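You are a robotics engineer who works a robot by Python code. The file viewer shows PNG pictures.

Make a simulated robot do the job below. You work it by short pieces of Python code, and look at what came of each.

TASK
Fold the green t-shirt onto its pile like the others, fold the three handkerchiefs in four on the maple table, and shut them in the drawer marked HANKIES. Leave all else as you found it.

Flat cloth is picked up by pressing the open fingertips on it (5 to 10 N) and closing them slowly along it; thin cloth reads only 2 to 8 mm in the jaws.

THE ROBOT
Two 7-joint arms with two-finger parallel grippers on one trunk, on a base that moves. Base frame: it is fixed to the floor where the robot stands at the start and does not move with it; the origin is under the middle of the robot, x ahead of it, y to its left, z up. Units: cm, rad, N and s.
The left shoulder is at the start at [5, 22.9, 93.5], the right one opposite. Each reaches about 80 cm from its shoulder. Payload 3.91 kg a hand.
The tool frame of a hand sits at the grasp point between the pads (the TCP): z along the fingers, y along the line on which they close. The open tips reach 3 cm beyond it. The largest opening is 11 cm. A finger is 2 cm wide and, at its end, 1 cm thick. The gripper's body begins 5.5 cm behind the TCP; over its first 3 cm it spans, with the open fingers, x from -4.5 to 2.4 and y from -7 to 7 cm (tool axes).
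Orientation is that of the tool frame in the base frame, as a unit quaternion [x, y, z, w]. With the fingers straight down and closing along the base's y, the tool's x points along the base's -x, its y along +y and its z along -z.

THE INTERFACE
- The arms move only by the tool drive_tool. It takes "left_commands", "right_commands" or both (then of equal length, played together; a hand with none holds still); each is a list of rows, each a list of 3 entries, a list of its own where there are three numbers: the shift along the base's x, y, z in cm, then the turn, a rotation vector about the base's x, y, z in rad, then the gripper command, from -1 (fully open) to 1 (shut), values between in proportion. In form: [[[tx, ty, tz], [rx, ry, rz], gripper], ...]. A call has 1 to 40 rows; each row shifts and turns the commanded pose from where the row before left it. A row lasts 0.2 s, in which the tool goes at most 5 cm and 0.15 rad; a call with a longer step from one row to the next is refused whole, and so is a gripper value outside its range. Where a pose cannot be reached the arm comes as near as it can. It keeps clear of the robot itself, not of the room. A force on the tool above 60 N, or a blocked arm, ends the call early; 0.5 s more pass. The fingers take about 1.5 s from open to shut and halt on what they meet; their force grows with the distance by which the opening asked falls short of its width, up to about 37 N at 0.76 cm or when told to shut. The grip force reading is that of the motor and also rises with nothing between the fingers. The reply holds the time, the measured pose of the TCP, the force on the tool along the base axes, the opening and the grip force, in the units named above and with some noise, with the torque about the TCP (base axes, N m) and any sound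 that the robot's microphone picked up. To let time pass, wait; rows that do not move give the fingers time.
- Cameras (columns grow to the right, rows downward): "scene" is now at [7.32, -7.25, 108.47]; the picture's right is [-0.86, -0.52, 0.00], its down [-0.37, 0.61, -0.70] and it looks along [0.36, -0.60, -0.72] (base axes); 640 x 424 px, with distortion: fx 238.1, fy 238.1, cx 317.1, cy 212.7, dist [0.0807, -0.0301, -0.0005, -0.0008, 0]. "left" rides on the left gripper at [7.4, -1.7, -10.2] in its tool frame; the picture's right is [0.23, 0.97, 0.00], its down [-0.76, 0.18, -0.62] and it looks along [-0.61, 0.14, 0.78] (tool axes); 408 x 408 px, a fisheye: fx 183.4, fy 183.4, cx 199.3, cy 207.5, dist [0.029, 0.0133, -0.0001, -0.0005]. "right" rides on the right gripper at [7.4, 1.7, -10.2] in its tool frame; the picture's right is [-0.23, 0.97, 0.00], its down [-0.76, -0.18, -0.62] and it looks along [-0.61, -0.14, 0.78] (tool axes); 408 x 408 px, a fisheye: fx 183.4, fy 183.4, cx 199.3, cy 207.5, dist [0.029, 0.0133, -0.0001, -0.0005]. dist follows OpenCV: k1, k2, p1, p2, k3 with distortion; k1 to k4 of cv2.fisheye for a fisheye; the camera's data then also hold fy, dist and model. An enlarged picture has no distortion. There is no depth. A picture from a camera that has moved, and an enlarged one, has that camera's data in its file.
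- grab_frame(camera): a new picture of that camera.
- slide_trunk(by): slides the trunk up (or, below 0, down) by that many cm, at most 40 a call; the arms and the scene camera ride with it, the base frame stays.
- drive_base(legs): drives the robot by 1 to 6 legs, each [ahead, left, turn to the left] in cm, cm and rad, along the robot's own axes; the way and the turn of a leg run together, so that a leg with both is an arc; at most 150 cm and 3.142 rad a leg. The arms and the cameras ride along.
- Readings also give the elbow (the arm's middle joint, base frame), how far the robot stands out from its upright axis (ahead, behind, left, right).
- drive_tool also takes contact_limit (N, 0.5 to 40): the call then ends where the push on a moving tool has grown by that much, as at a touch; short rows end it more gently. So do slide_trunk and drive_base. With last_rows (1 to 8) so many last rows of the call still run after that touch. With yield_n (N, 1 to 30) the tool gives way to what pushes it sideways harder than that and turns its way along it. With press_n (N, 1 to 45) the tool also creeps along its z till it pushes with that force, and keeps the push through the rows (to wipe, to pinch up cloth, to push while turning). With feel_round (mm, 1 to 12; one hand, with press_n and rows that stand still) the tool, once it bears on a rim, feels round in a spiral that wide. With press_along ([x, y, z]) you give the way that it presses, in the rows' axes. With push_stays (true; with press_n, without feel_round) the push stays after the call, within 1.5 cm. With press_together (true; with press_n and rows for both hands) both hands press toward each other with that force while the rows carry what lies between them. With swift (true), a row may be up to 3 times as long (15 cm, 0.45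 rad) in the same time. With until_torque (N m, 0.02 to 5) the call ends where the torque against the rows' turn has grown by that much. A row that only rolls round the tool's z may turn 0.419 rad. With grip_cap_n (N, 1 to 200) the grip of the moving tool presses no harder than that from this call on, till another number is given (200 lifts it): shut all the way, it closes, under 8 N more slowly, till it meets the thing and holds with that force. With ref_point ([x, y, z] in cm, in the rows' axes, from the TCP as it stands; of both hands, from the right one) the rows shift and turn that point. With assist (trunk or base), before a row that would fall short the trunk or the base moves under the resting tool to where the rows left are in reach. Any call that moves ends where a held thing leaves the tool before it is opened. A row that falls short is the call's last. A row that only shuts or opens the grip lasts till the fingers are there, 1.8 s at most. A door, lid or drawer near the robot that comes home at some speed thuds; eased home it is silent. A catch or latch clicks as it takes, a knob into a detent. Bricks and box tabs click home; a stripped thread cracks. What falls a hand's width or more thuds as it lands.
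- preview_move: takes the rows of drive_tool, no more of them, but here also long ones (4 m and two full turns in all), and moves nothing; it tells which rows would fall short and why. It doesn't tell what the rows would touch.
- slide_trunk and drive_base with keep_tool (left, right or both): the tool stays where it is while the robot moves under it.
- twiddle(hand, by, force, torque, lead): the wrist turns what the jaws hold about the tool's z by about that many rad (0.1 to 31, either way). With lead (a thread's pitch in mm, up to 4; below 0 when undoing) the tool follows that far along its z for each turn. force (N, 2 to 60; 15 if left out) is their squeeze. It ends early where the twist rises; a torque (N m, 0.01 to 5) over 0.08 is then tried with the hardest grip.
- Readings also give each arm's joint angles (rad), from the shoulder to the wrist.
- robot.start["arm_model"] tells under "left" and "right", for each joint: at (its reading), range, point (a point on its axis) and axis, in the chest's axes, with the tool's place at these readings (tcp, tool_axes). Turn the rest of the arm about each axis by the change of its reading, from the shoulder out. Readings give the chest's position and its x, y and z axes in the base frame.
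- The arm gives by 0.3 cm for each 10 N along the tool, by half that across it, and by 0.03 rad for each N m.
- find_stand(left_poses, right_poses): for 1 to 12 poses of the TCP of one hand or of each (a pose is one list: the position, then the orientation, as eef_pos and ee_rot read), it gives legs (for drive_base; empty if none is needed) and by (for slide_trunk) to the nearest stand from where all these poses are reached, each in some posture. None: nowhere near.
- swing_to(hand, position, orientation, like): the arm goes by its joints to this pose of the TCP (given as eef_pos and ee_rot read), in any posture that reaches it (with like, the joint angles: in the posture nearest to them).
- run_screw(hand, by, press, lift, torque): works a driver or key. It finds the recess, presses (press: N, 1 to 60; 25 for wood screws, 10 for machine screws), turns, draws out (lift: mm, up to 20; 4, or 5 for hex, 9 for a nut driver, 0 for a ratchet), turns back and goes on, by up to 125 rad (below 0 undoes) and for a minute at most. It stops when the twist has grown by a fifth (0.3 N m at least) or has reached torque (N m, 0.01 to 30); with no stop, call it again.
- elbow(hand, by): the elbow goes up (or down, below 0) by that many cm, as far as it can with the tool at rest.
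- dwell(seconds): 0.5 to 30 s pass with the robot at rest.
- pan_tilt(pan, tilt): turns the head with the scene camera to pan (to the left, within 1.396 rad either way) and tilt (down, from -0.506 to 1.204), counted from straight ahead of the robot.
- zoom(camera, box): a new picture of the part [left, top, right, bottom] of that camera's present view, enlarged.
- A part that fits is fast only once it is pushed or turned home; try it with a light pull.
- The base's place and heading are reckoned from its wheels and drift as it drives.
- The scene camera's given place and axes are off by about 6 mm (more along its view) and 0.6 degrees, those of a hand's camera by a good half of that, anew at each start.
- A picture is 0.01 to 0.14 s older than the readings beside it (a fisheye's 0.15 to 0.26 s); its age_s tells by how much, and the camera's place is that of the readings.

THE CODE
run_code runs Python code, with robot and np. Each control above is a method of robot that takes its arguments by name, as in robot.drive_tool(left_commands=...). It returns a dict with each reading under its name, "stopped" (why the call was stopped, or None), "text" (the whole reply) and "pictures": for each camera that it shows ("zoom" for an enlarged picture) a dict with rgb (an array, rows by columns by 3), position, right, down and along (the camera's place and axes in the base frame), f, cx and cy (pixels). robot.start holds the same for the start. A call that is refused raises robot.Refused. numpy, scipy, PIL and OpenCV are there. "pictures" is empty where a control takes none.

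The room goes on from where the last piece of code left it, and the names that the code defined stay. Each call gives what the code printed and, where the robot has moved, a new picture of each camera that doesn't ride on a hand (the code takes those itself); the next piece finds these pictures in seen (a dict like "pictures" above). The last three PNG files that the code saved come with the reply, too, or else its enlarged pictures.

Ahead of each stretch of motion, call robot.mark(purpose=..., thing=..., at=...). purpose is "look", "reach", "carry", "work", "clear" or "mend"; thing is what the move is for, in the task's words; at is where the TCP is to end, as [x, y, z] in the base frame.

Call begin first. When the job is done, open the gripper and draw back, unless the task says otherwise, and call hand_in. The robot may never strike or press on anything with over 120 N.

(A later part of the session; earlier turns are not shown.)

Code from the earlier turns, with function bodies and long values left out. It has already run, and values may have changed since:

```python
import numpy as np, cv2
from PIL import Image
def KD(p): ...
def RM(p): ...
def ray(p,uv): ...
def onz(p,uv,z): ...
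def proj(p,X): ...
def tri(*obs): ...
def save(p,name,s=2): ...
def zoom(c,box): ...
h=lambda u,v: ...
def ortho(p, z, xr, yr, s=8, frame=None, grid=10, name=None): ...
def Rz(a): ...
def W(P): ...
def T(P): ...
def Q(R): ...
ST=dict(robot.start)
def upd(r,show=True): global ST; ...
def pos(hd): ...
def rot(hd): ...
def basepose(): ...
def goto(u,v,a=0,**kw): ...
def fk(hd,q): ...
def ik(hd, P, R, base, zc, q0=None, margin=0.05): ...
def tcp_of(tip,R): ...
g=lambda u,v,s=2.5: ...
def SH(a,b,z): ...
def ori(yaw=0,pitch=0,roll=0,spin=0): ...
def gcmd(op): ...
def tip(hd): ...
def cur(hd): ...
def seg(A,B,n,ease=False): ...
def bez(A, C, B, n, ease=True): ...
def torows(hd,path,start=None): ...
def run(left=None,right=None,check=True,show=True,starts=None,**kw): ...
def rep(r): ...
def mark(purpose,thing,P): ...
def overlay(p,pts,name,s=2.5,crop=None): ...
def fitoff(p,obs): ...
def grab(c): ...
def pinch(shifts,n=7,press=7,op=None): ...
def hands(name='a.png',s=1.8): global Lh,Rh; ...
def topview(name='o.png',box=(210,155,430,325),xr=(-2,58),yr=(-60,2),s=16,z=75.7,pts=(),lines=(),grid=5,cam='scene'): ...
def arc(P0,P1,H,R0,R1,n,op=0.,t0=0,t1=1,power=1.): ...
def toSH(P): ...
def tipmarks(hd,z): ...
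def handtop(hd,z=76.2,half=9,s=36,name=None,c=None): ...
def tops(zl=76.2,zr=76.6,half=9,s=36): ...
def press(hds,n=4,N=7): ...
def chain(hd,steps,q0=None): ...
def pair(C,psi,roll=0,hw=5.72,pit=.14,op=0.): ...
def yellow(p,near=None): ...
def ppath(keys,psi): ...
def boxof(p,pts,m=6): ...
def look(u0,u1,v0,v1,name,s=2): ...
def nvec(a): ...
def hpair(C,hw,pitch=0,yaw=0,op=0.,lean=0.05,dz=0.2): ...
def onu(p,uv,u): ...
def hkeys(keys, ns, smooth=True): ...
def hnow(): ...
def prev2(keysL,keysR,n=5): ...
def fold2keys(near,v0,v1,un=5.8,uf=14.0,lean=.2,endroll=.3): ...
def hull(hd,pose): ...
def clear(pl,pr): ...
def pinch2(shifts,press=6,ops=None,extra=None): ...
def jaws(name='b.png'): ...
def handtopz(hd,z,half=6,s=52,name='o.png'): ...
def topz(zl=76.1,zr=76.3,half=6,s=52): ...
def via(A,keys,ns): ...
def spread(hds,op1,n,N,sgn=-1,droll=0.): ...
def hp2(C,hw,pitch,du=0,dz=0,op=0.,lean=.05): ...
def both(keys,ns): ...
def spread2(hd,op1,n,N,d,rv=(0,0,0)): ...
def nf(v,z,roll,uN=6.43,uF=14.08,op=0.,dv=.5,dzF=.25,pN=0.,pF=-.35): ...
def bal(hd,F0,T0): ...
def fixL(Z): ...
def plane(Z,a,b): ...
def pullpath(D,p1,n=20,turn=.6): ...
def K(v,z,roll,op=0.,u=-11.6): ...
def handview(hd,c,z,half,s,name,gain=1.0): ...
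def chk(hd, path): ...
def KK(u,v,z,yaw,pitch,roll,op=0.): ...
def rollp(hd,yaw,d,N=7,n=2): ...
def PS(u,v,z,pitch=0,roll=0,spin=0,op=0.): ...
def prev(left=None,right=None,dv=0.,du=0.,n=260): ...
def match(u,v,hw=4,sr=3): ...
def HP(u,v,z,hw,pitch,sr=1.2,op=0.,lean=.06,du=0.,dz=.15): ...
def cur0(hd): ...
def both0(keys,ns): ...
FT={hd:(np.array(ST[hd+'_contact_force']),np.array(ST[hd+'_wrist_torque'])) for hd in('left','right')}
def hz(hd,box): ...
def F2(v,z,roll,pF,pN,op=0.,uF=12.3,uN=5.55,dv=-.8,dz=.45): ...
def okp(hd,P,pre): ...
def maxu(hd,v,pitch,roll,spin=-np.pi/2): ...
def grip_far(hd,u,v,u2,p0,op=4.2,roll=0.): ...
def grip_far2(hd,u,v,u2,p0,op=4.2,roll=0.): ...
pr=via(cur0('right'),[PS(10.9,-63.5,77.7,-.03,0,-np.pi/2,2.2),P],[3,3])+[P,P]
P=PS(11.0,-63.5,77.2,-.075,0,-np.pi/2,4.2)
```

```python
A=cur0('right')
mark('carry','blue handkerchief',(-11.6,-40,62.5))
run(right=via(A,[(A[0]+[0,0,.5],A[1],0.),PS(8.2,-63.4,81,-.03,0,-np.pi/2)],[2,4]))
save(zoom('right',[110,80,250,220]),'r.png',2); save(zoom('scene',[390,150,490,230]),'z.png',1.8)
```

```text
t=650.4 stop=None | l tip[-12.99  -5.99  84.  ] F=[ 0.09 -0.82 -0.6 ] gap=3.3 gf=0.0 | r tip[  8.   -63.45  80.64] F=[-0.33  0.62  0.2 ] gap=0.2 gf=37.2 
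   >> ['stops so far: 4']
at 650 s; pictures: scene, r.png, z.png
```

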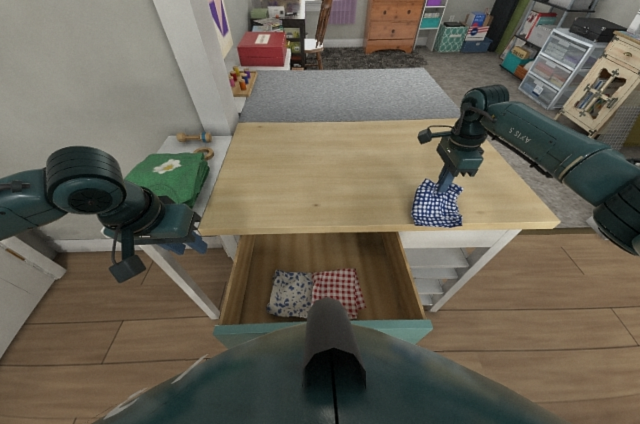

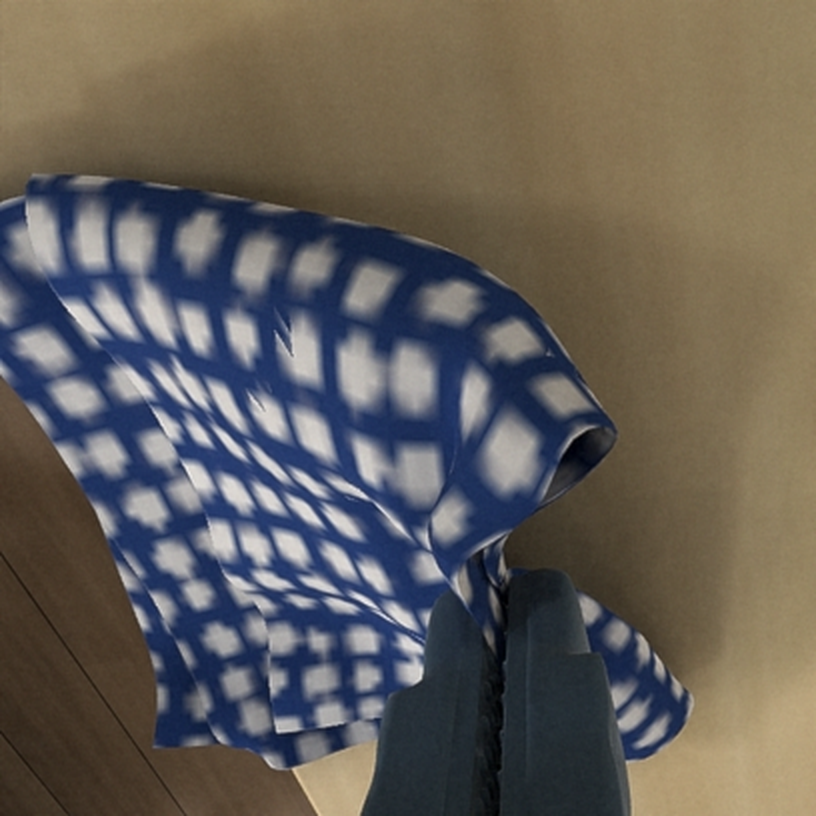

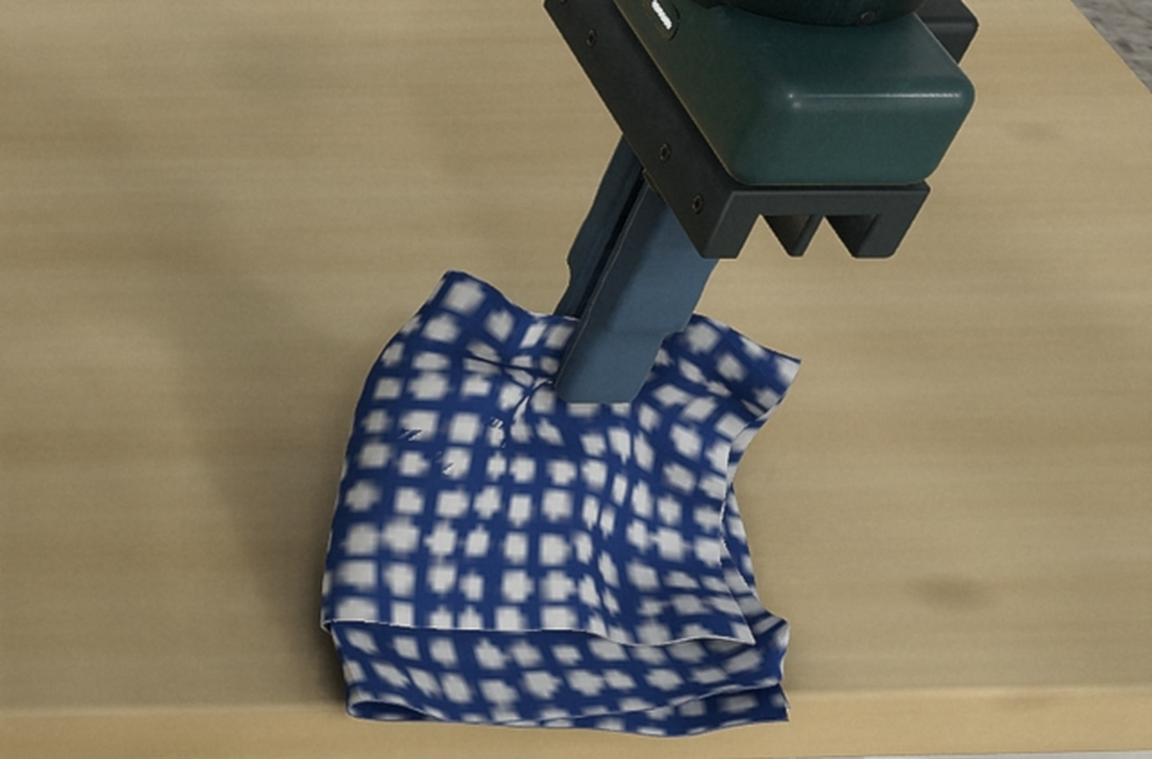

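```python
keys=[PS(3.5,-62.3,86.3,0,0,-1.55),PS(-2.5,-57.5,88.6,0,0,-1.35),PS(-9.5,-51,87,0,0,-.7),PS(-11.6,-49.3,83,0,0,-.1),PS(-11.6,-49.6,75.5,0,0,0)]
pr=via(cur0('right'),keys,[4,4,5,5,4])
print(chk('right',pr))
run(right=pr)
save(grab('right'),'a.png',2.2); save(zoom('scene',[320,225,430,330]),'z.png',1.8)
```

```text
{'left': 33.7, 'right': 4.5, 'front': 10.9, 'table': 5.9, 'floor': 15.7}
t=655.3 stop=None | l tip[-12.99  -5.99  84.  ] F=[ 0.05 -0.73 -0.5 ] gap=3.3 gf=0.0 | r tip[-11.58 -49.54  75.38] F=[-0.23  0.34  0.1 ] gap=0.2 gf=37.0 
   >> ['stops so far: 4']
at 656 s; pictures: scene, a.png, z.png
```

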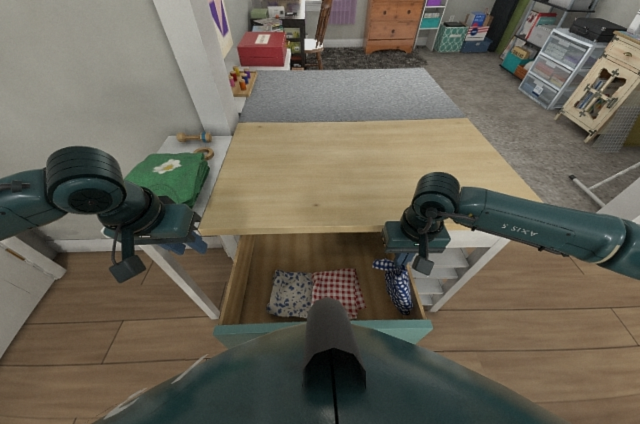

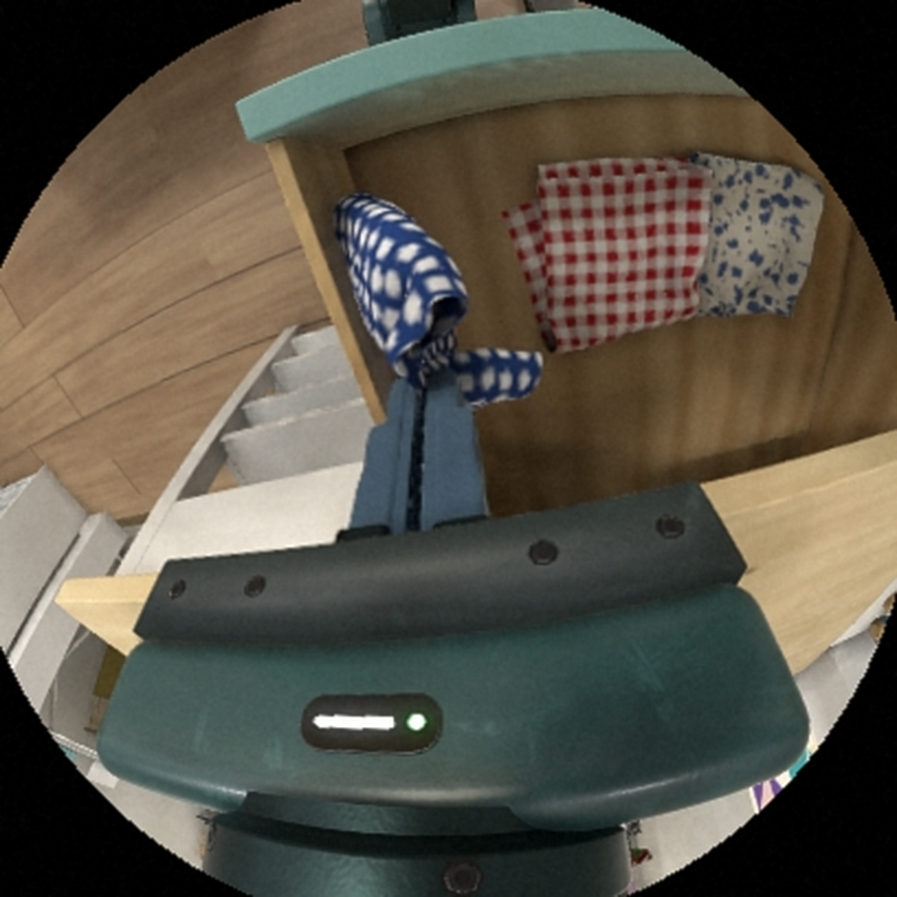

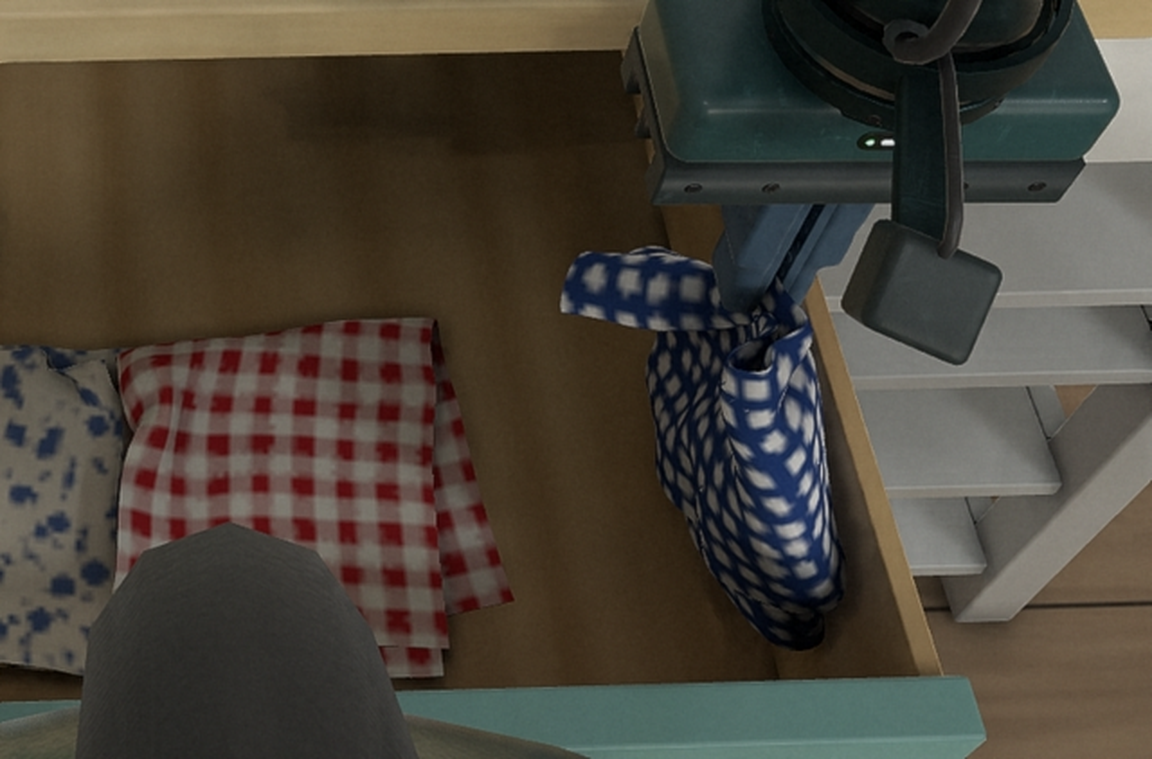

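```python
keys=[PS(-11.4,-49.2,72.2,0,-.05,0),PS(-11.2,-46,69.8,0,-.18,0),PS(-11,-41.3,66.8,0,-.4,0)]
pr=via(cur0('right'),keys,[3,4,6])
print(chk('right',pr))
run(right=pr)
save(grab('right'),'a.png',2.2); save(zoom('scene',[320,235,430,330]),'z.png',1.8); save(zoom('left',[0,30,110,140]),'l.png',2)
```

```text
{'left': 18.9, 'right': 3.0, 'front': 4.8, 'table': 5.3, 'floor': 6.6}
t=658.9 stop=None | l tip[-12.98  -5.99  84.  ] F=[ 0.05 -0.73 -0.6 ] gap=3.3 gf=0.0 | r tip[-11.02 -41.38  66.92] F=[-0.21 -0.29 -0.2 ] gap=0.2 gf=36.9 
   >> ['stops so far: 4']
at 659 s; pictures: scene, a.png, z.png, l.png
```

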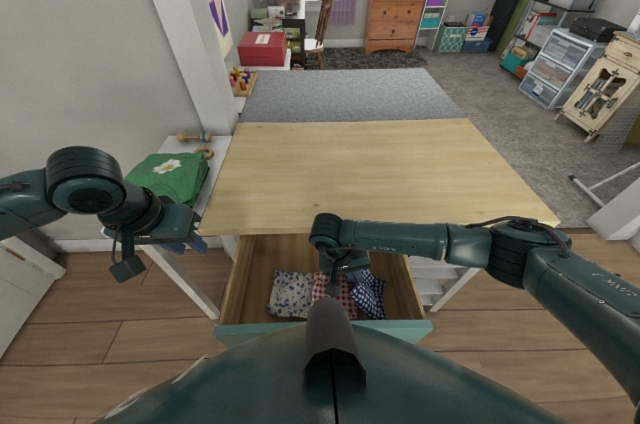

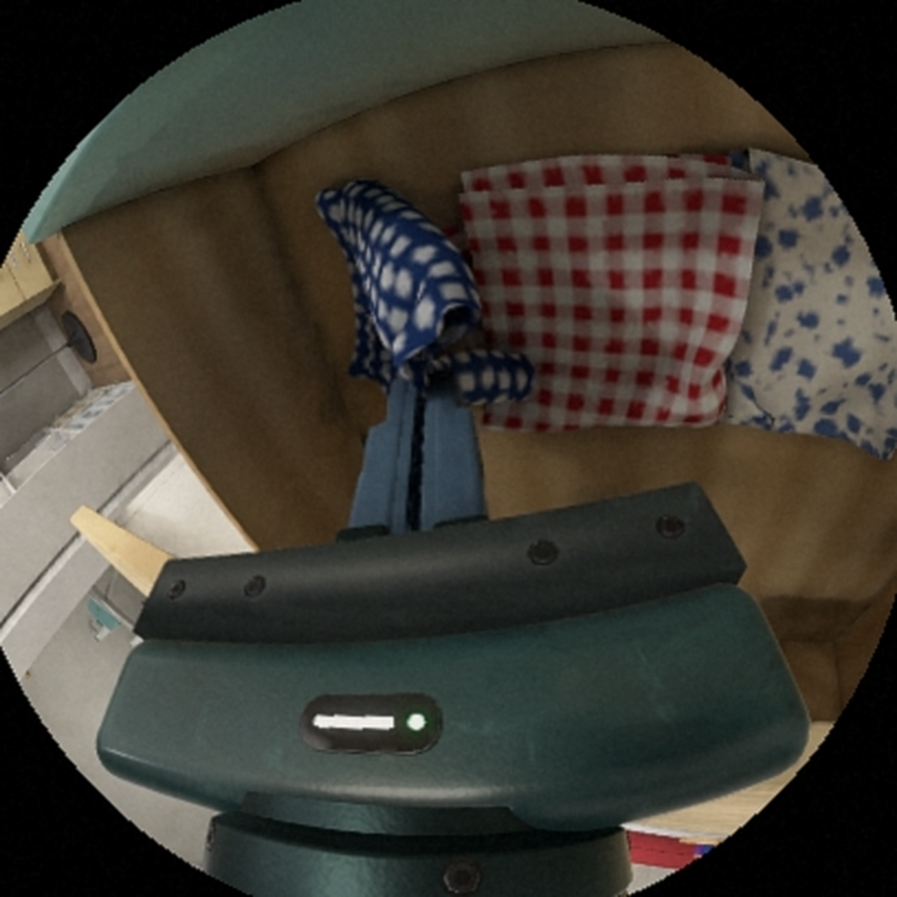

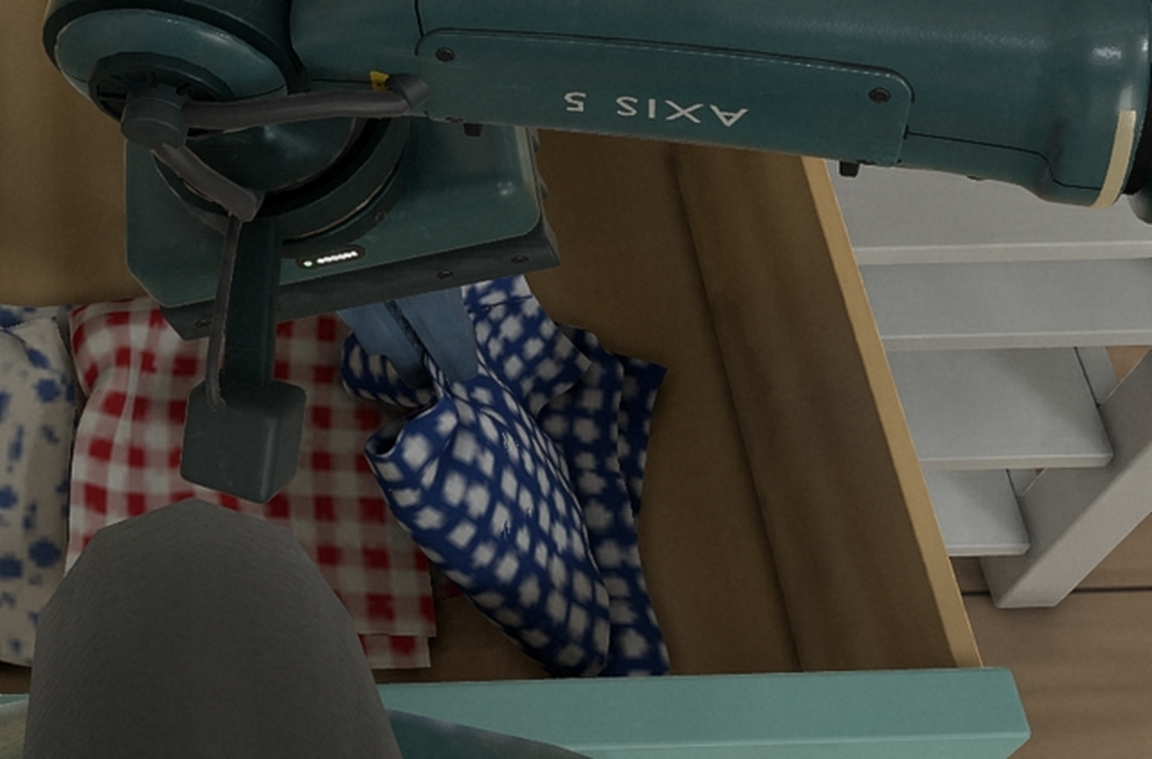

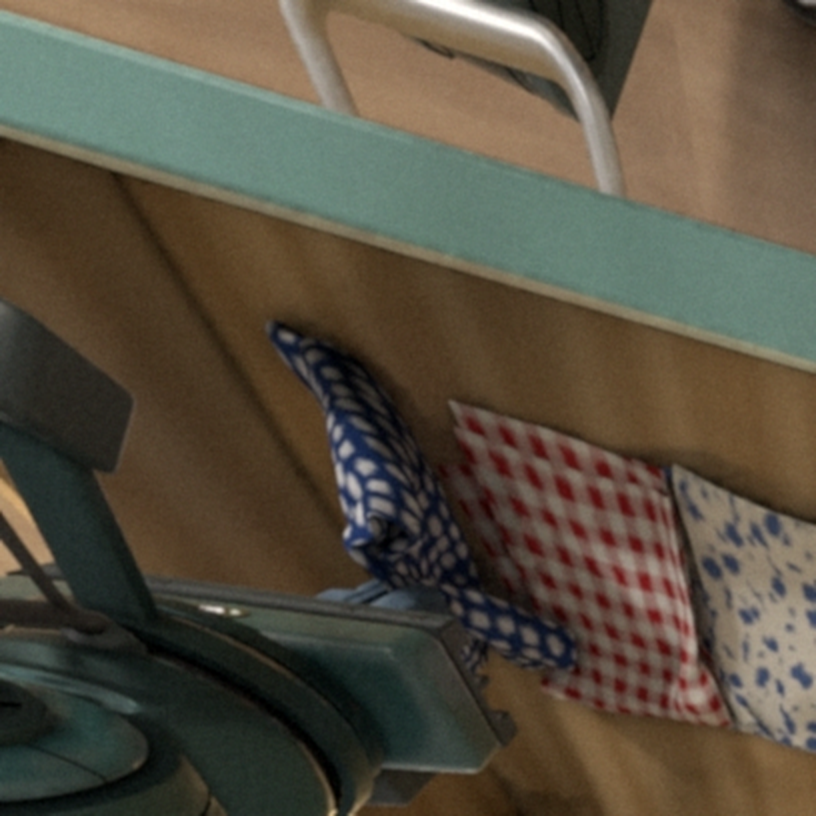

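```python
keys=[PS(-10.9,-40.3,64.6,0,-.48,0),PS(-10.9,-40.1,62.4,0,-.52,0)]
pr=via(cur0('right'),keys,[4,5])
print(chk('right',pr))
run(right=pr)
save(grab('right'),'a.png',2.2); save(zoom('scene',[320,235,430,330]),'z.png',1.8); save(zoom('left',[0,30,110,140]),'l.png',2)
```

```text
{'left': 15.4, 'right': 10.4, 'front': 2.6, 'table': 5.1, 'floor': 2.1}
t=661.2 stop=None | l tip[-12.99  -5.99  84.  ] F=[ 0.05 -0.73 -0.4 ] gap=3.3 gf=0.1 | r tip[-10.88 -40.04  62.39] F=[-0.59 -0.43 -0.3 ] gap=0.2 gf=36.5 
   >> ['stops so far: 4']
at 662 s; pictures: scene, a.png, z.png, l.png
```

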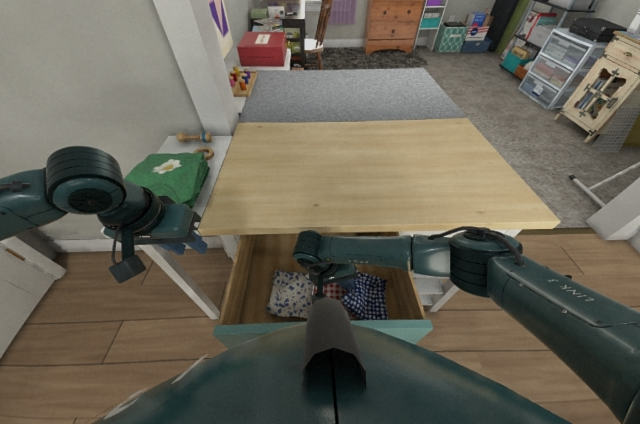

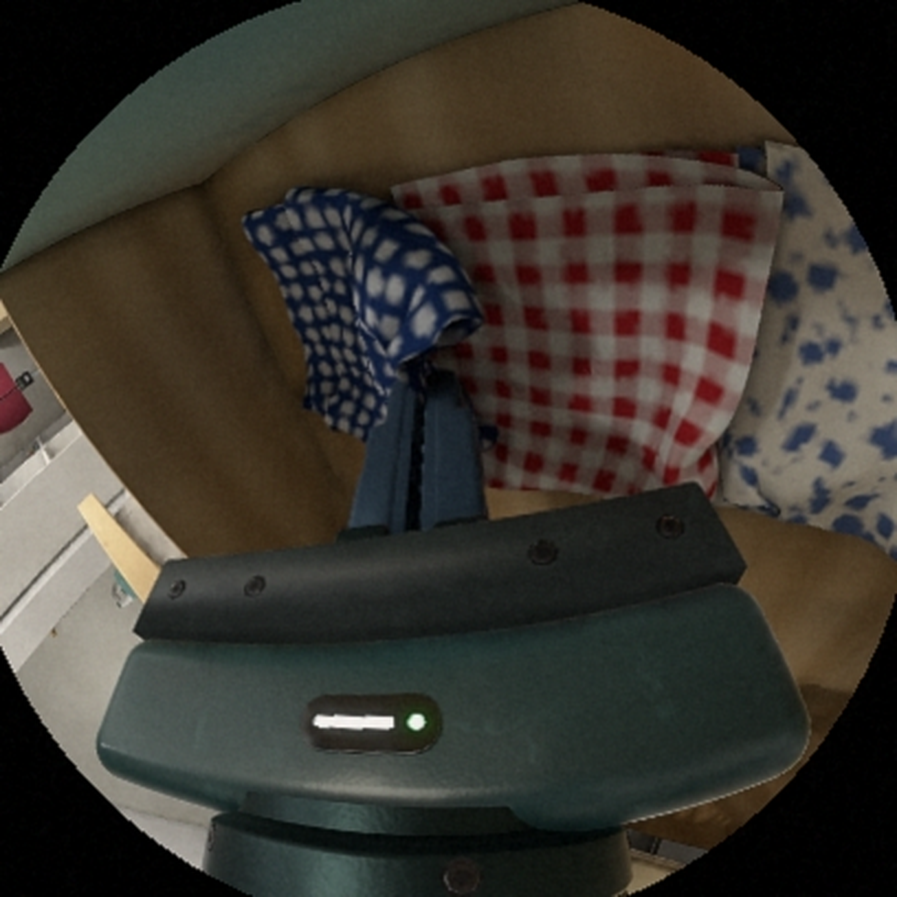

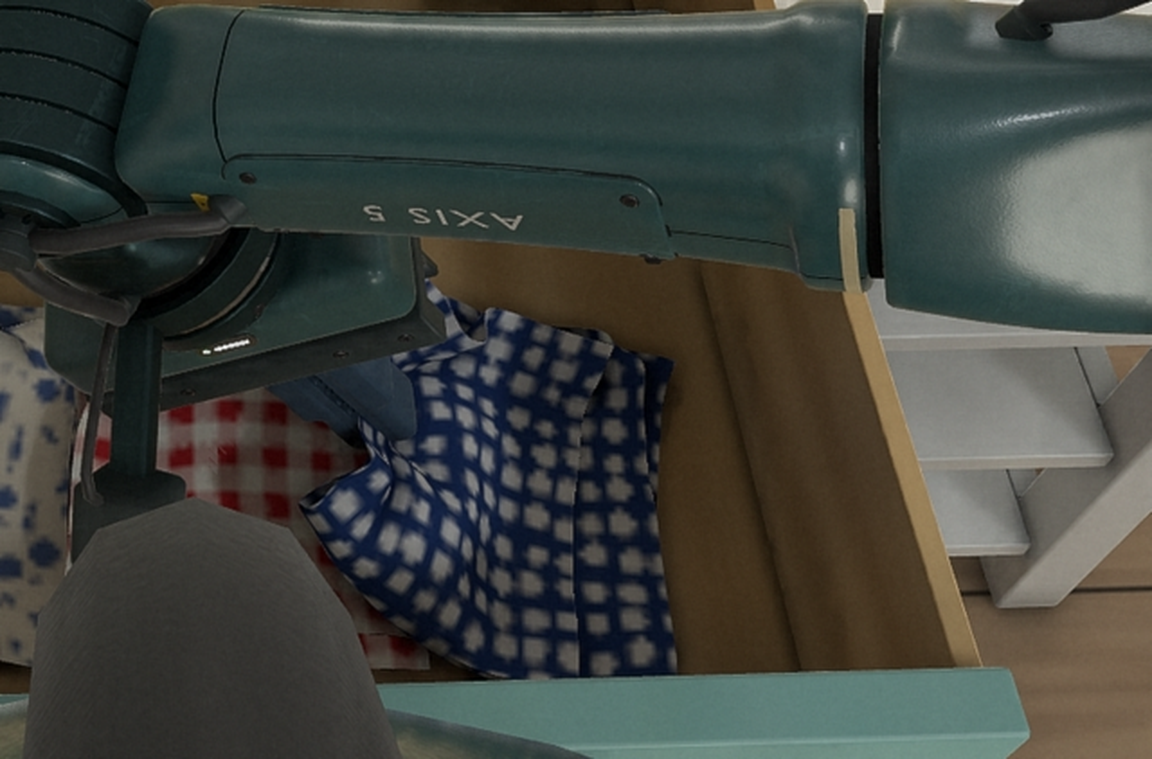

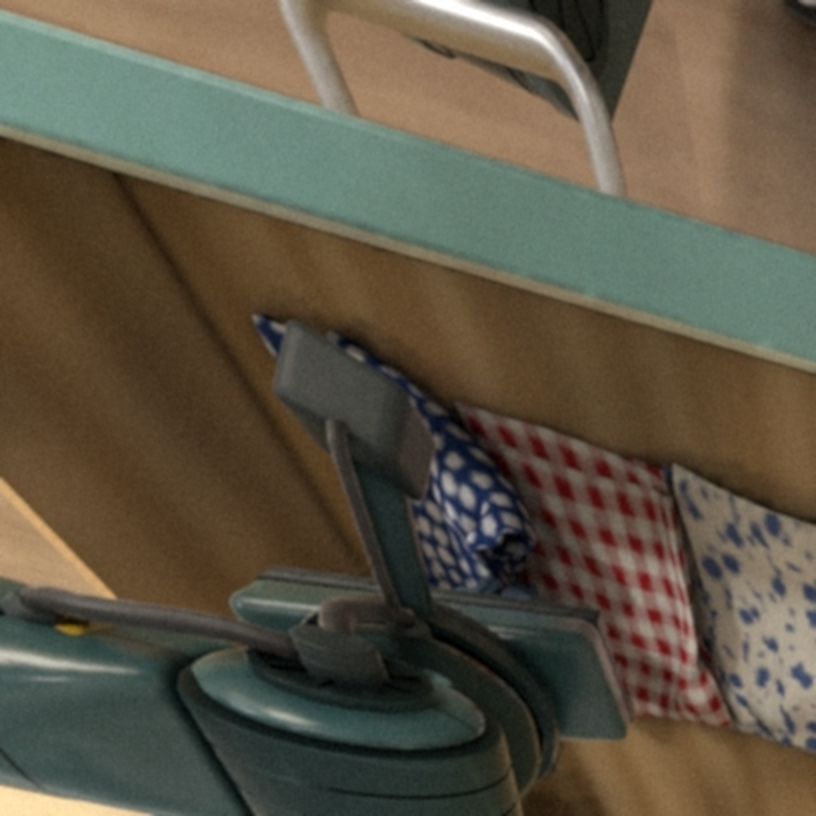

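```python
keys=[PS(-10.9,-39.2,62.7,0,-.5,0,1.6),PS(-10.9,-36.8,63.6,0,-.42,0,3.0),PS(-10.9,-35.3,66.3,0,-.25,0,3.2),PS(-12.5,-38,73,0,-.08,0,2.0),PS(-19,-41,77.5,0,0,0,1.0)]
pr=via(cur0('right'),keys,[3,3,3,4,4])
print(chk('right',pr),min(clear([cur0('left')]*len(pr),pr)))
mark('clear','blue handkerchief',pr[-1][0])
run(right=pr)
hands('a.png'); save(zoom('scene',[255,235,420,330]),'z.png',2); save(zoom('left',[10,40,170,150]),'l.png',2)
```

```text
{'left': 13.5, 'right': 11.4, 'front': 2.6, 'table': 5.2, 'floor': 2.1} 12.1
t=666.3 stop=None | l tip[-12.99  -5.98  83.99] F=[ 0.02 -0.63 -0.6 ] gap=3.3 gf=0.1 | r tip[-19.02 -41.04  77.52] F=[-0.17  0.47  0.2 ] gap=1.02 gf=0.1 
   >> ['stops so far: 4']
at 666 s; pictures: scene, a.png, z.png, l.png
```

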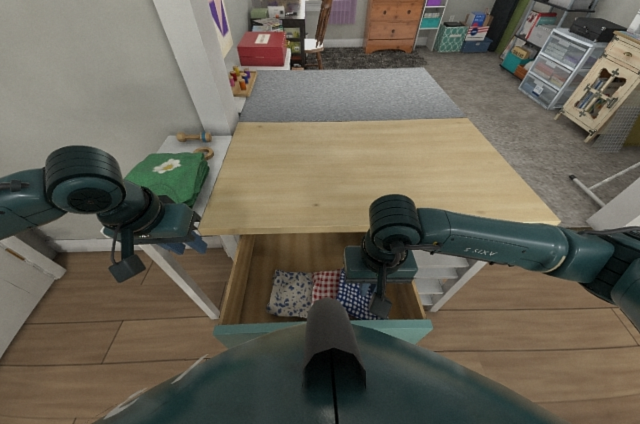

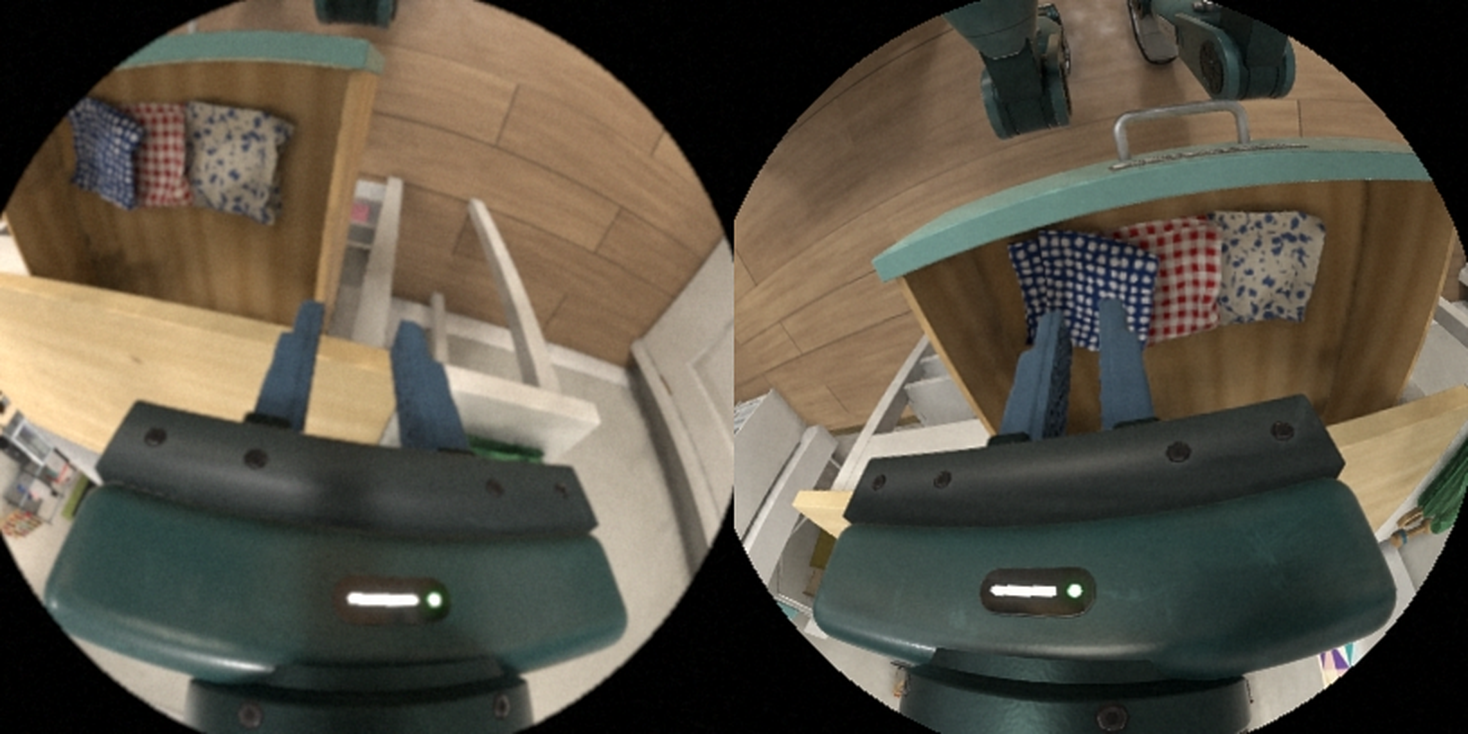

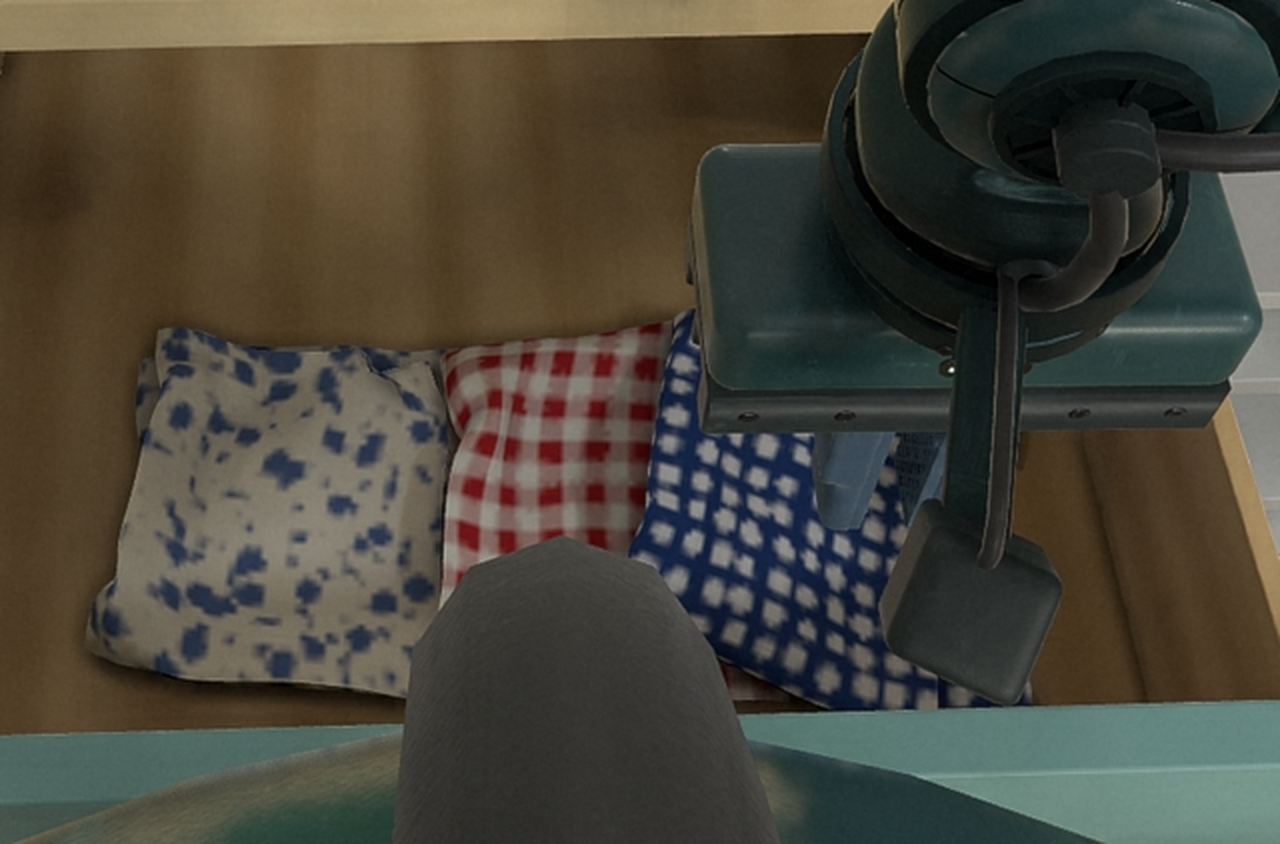

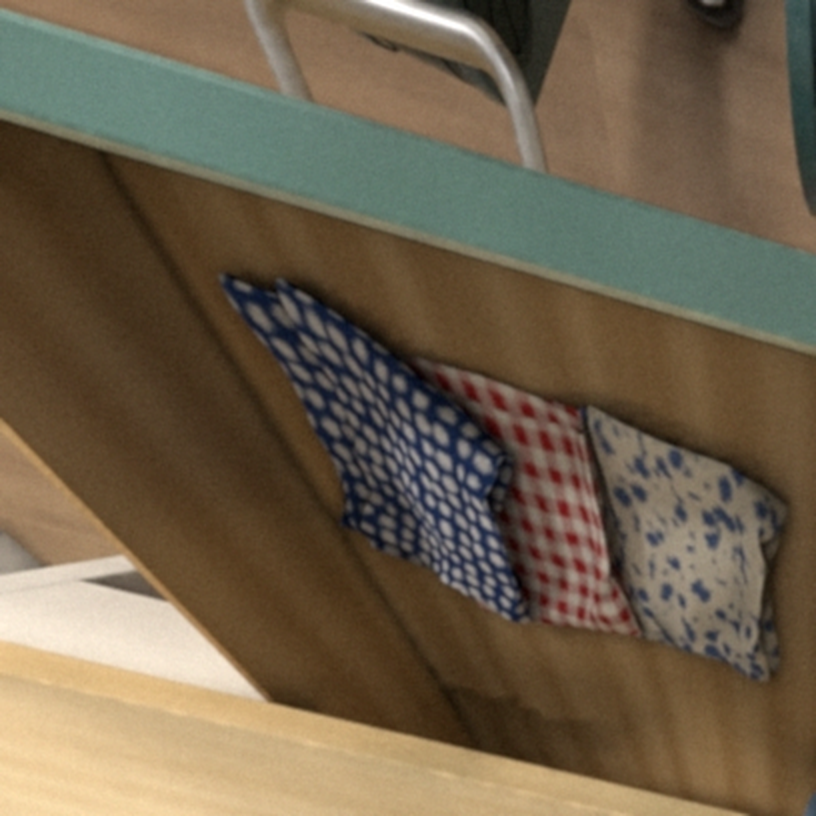

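```python
Zl=hz('left',[10,40,170,150]); Zl['rgb']=np.clip(Zl['rgb']*1.3,0,255).astype(np.uint8)
ortho(Zl,60.4,(-25,0),(-55,-12),24,frame=W,name='l.png',grid=5)
Zr=hz('right',[140,95,345,215]); Zr['rgb']=np.clip(Zr['rgb']*1.3,0,255).astype(np.uint8)
ortho(Zr,60.4,(-25,0),(-55,-12),24,frame=W,name='r.png',grid=5)
Rh=grab('right'); ortho(Rh,72.3,(-34,-16),(-58,-22),24,frame=W,name='o.png',grid=2)
print([k for k in ST if 'sound' in k], ST['stands out'])
```

```text
[] [40.0, 30.0, 58.0, 46.0]
at 666 s; pictures: l.png, r.png, o.png
```

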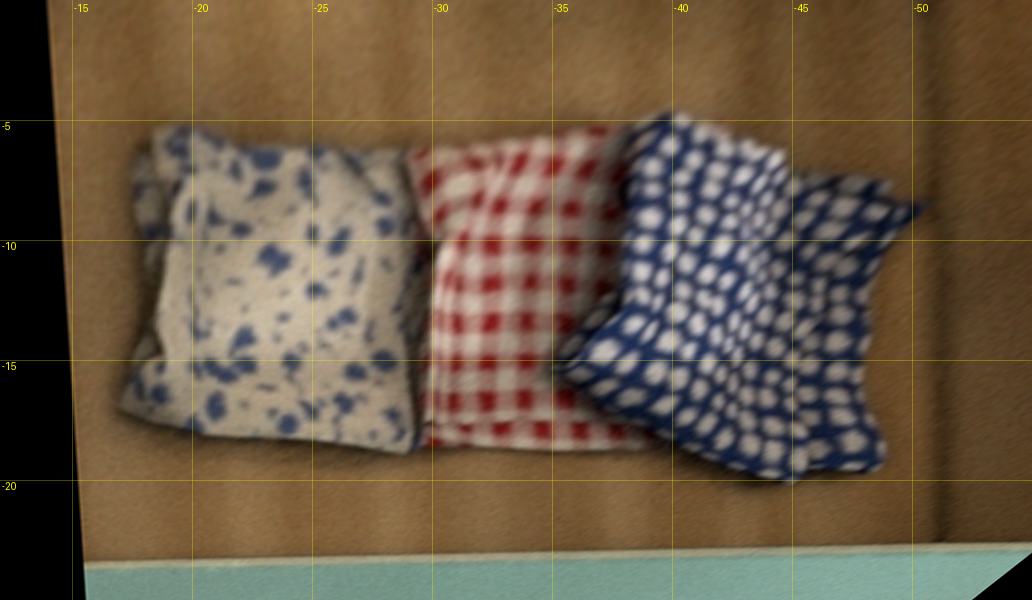

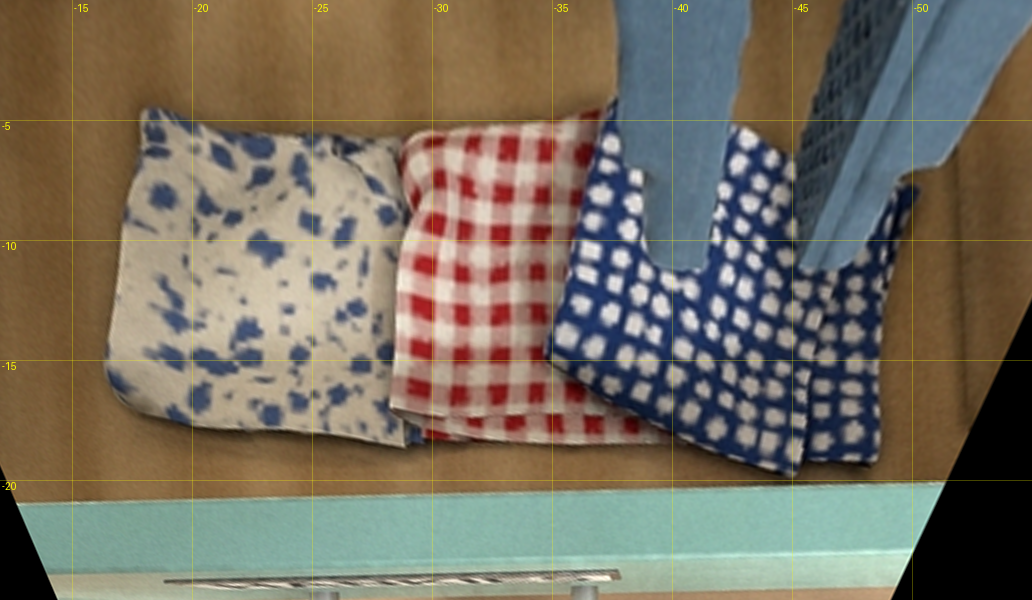

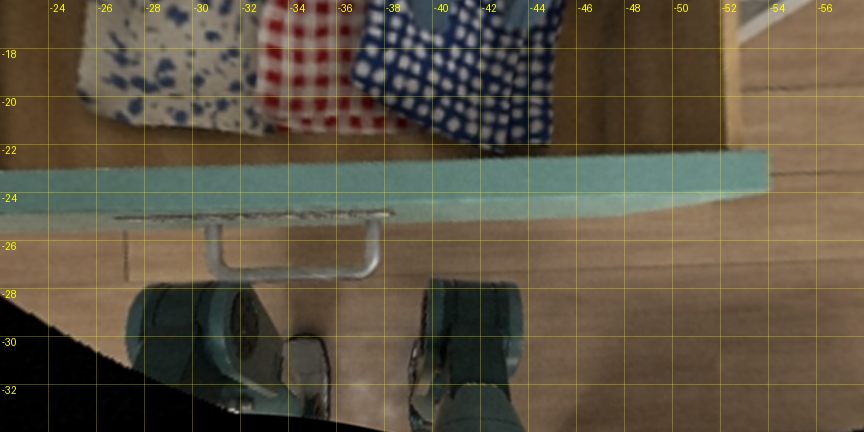

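```python
Z=hz('left',[30,48,86,122]); Z['rgb']=np.clip(Z['rgb']*1.5,0,255).astype(np.uint8); save(Z,'l.png',2.2)
Z=hz('right',[148,120,244,204]); Z['rgb']=np.clip(Z['rgb']*1.3,0,255).astype(np.uint8); save(Z,'r.png',2.2)
```

```text
at 666 s; pictures: l.png, r.png
```

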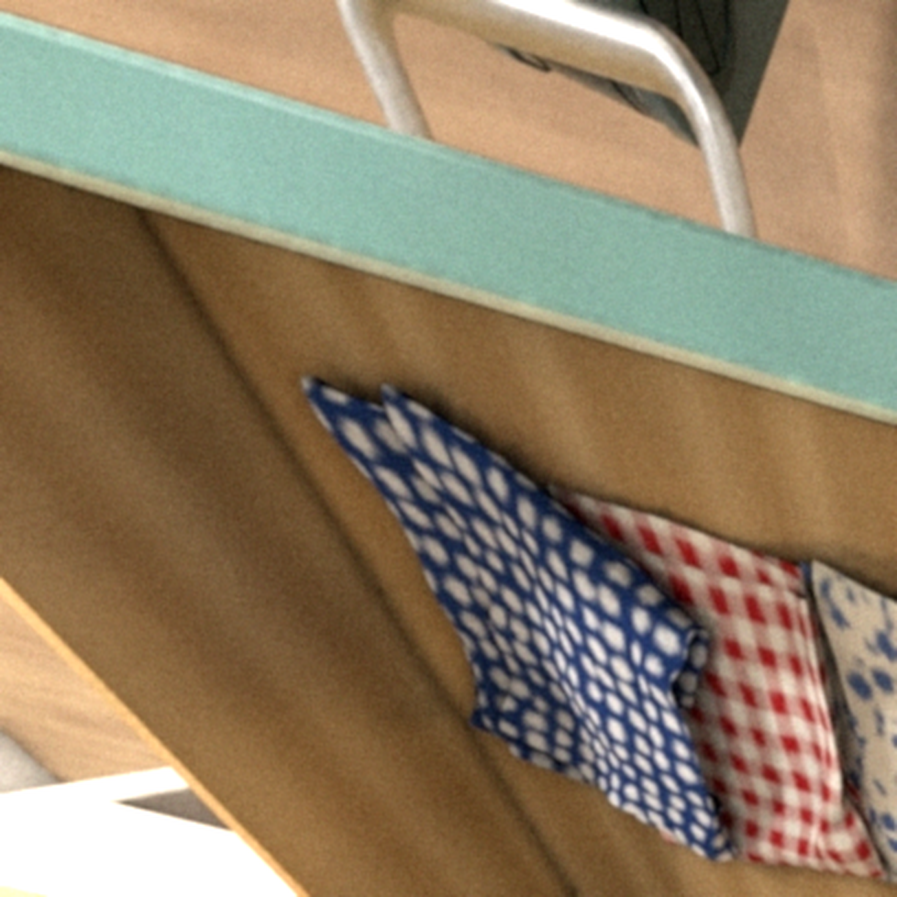

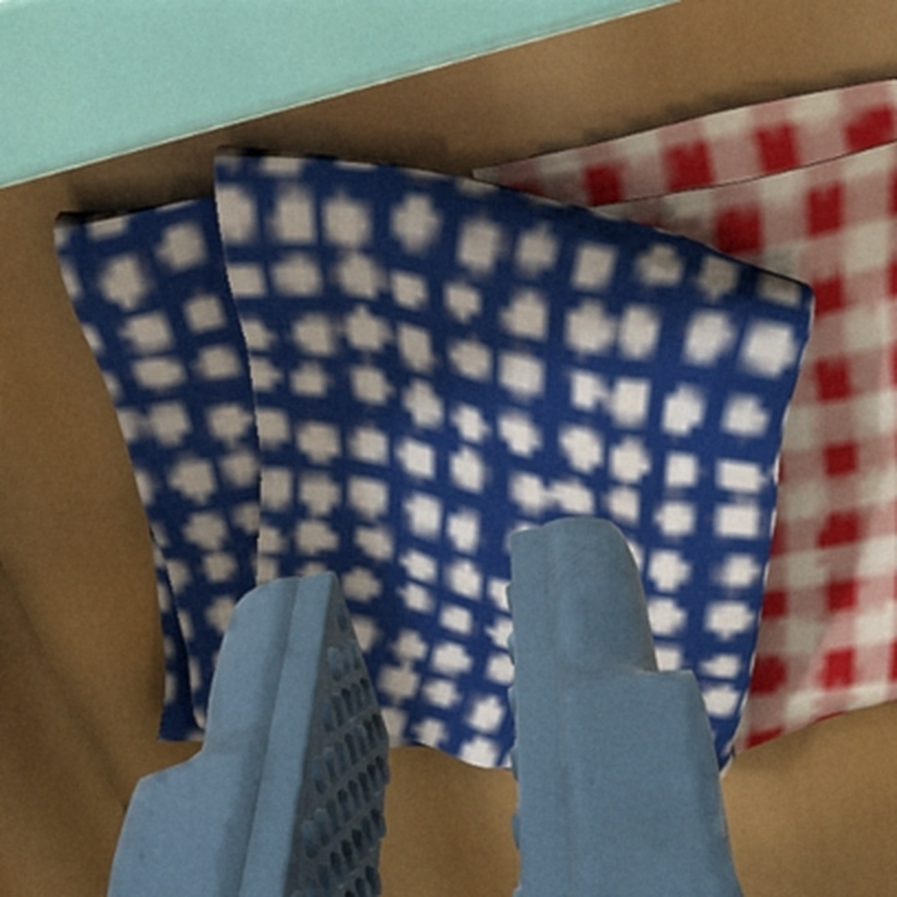

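```python
vP=-41.5
reach=via(cur0('right'),[PS(-25.2,vP,76,0,0,0,0),PS(-26.8,vP,73,0,0,0,0),PS(-26.3,vP,69.8,0,0,0,0)],[4,3,3])
push=via(reach[-1],[PS(-24.3,vP,69.8,.03,0,0,0),PS(-15,vP,69.6,.42,0,0,0),PS(-7,vP,69.4,.8,0,0,0),PS(-4.6,vP,69.4,.85,0,0,0)],[4,10,10,5])
home=[PS(-1.3,vP,69.4,.85,0,0,0)]
print(prev(None,reach+push[:30],n=400)); print(prev(None,[reach[-1],push[10],push[-1]]+home,n=400))
for p in push[::4]+home:
    H=hull('right',p); m=(H[:,2]>72.3); print(np.round(p[0],1),'max u above 72.3:',round(H[m,0].max(),1))
print(min(clear([cur0('left')]*len(push),push)))
```

```text
right hand would fall short: row 38 (row 38: joint 3, 5 at its end (1 is at the shoulder); short by 0.5 cm and 0.017 rad; another posture of the arm reaches the last pose; with assist the robot looks for a place from which the rows are in reach)
right hand would fall short: row 3 (row 3: joint 3, 5 at its end (1 is at the shoulder); short by 0.6 cm and 0.035 rad; another posture of the arm reaches the last pose; with assist the robot looks for a place from which the rows are in reach)
[-25.8 -41.5  69.8] max u above 72.3: -20.9
[-23.4 -41.5  69.8] max u above 72.3: -19.5
[-19.6 -41.5  69.7] max u above 72.3: -17.2
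[-15.9 -41.5  69.6] max u above 72.3: -14.9
[-12.6 -41.5  69.5] max u above 72.3: -13.1
[ -9.4 -41.5  69.5] max u above 72.3: -10.5
[ -6.5 -41.5  69.4] max u above 72.3: -9.6
[ -4.6 -41.5  69.4] max u above 72.3: -8.0
[ -1.3 -41.5  69.4] max u above 72.3: -4.7
24.1
at 666 s; pictures: scene
```

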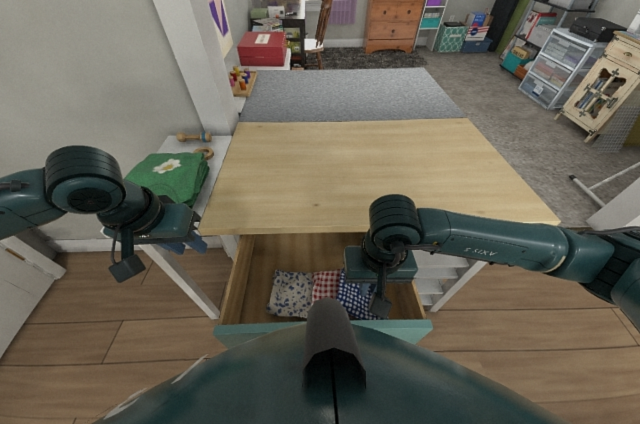

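```python
for pe in (.74,.68,.62):
    push=via(reach[-1],[PS(-24.3,vP,69.8,.03,0,0,0),PS(-15,vP,69.6,.38,0,0,0),PS(-7,vP,69.4,pe-.04,0,0,0),PS(-4.6,vP,69.4,pe,0,0,0)],[4,10,10,5])
    home=[PS(-1.0,vP,69.4,pe,0,0,0)]
    t=prev(None,reach+push+home,n=300); print(pe,t)
    if 'every row' in t: break
mark('reach','drawer marked HANKIES',reach[-1][0])
run(right=reach)
save(grab('right'),'a.png',2)
mark('work','drawer marked HANKIES',home[0][0])
r=run(right=push); print(r['text'][-400:])
hands('a.png'); save(zoom('scene',[200,200,440,310]),'z.png',2)
```

```text
0.74 every row is in reach
t=668.7 stop=None | l tip[-12.99  -5.99  84.  ] F=[ 0.11 -0.6  -0.6 ] gap=3.3 gf=0.1 | r tip[-26.28 -41.48  69.78] F=[-0.36  0.4   0.  ] gap=0.0 gf=28.9 
   >> ['stops so far: 4']
t=675.0 stop=None | l tip[-13.03  -5.99  83.98] F=[ 0.15 -0.69 -0.6 ] gap=3.3 gf=0.0 | r tip[ -5.44 -41.46  68.97] F=[-12.58   1.8   -5.4 ] gap=0.0 gf=28.6 
   >> ['stops so far: 4']
right_elbow: [6.1, -72.71, 104.31]
right joints allow a turn about the tool's z of: [4.014, -2.269]
trunk travel left (down, up): [-32.0, 18.3]
robot x, y, heading: [-13.6, -29.06, -0.357]
stands out: [46.0, 30.0, 58.0, 41.0]
chest position: [-13.45, -29.12, 109.98]
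chest axes: [[0.9381, -0.3464, 0.0005], [0.3464, 0.9381, 0.0], [-0.0005, 0.0002, 1.0]]
head pan, tilt: [-0.002, 0.85]
stops so far: 4
at 675 s; pictures: scene, a.png, z.png
```

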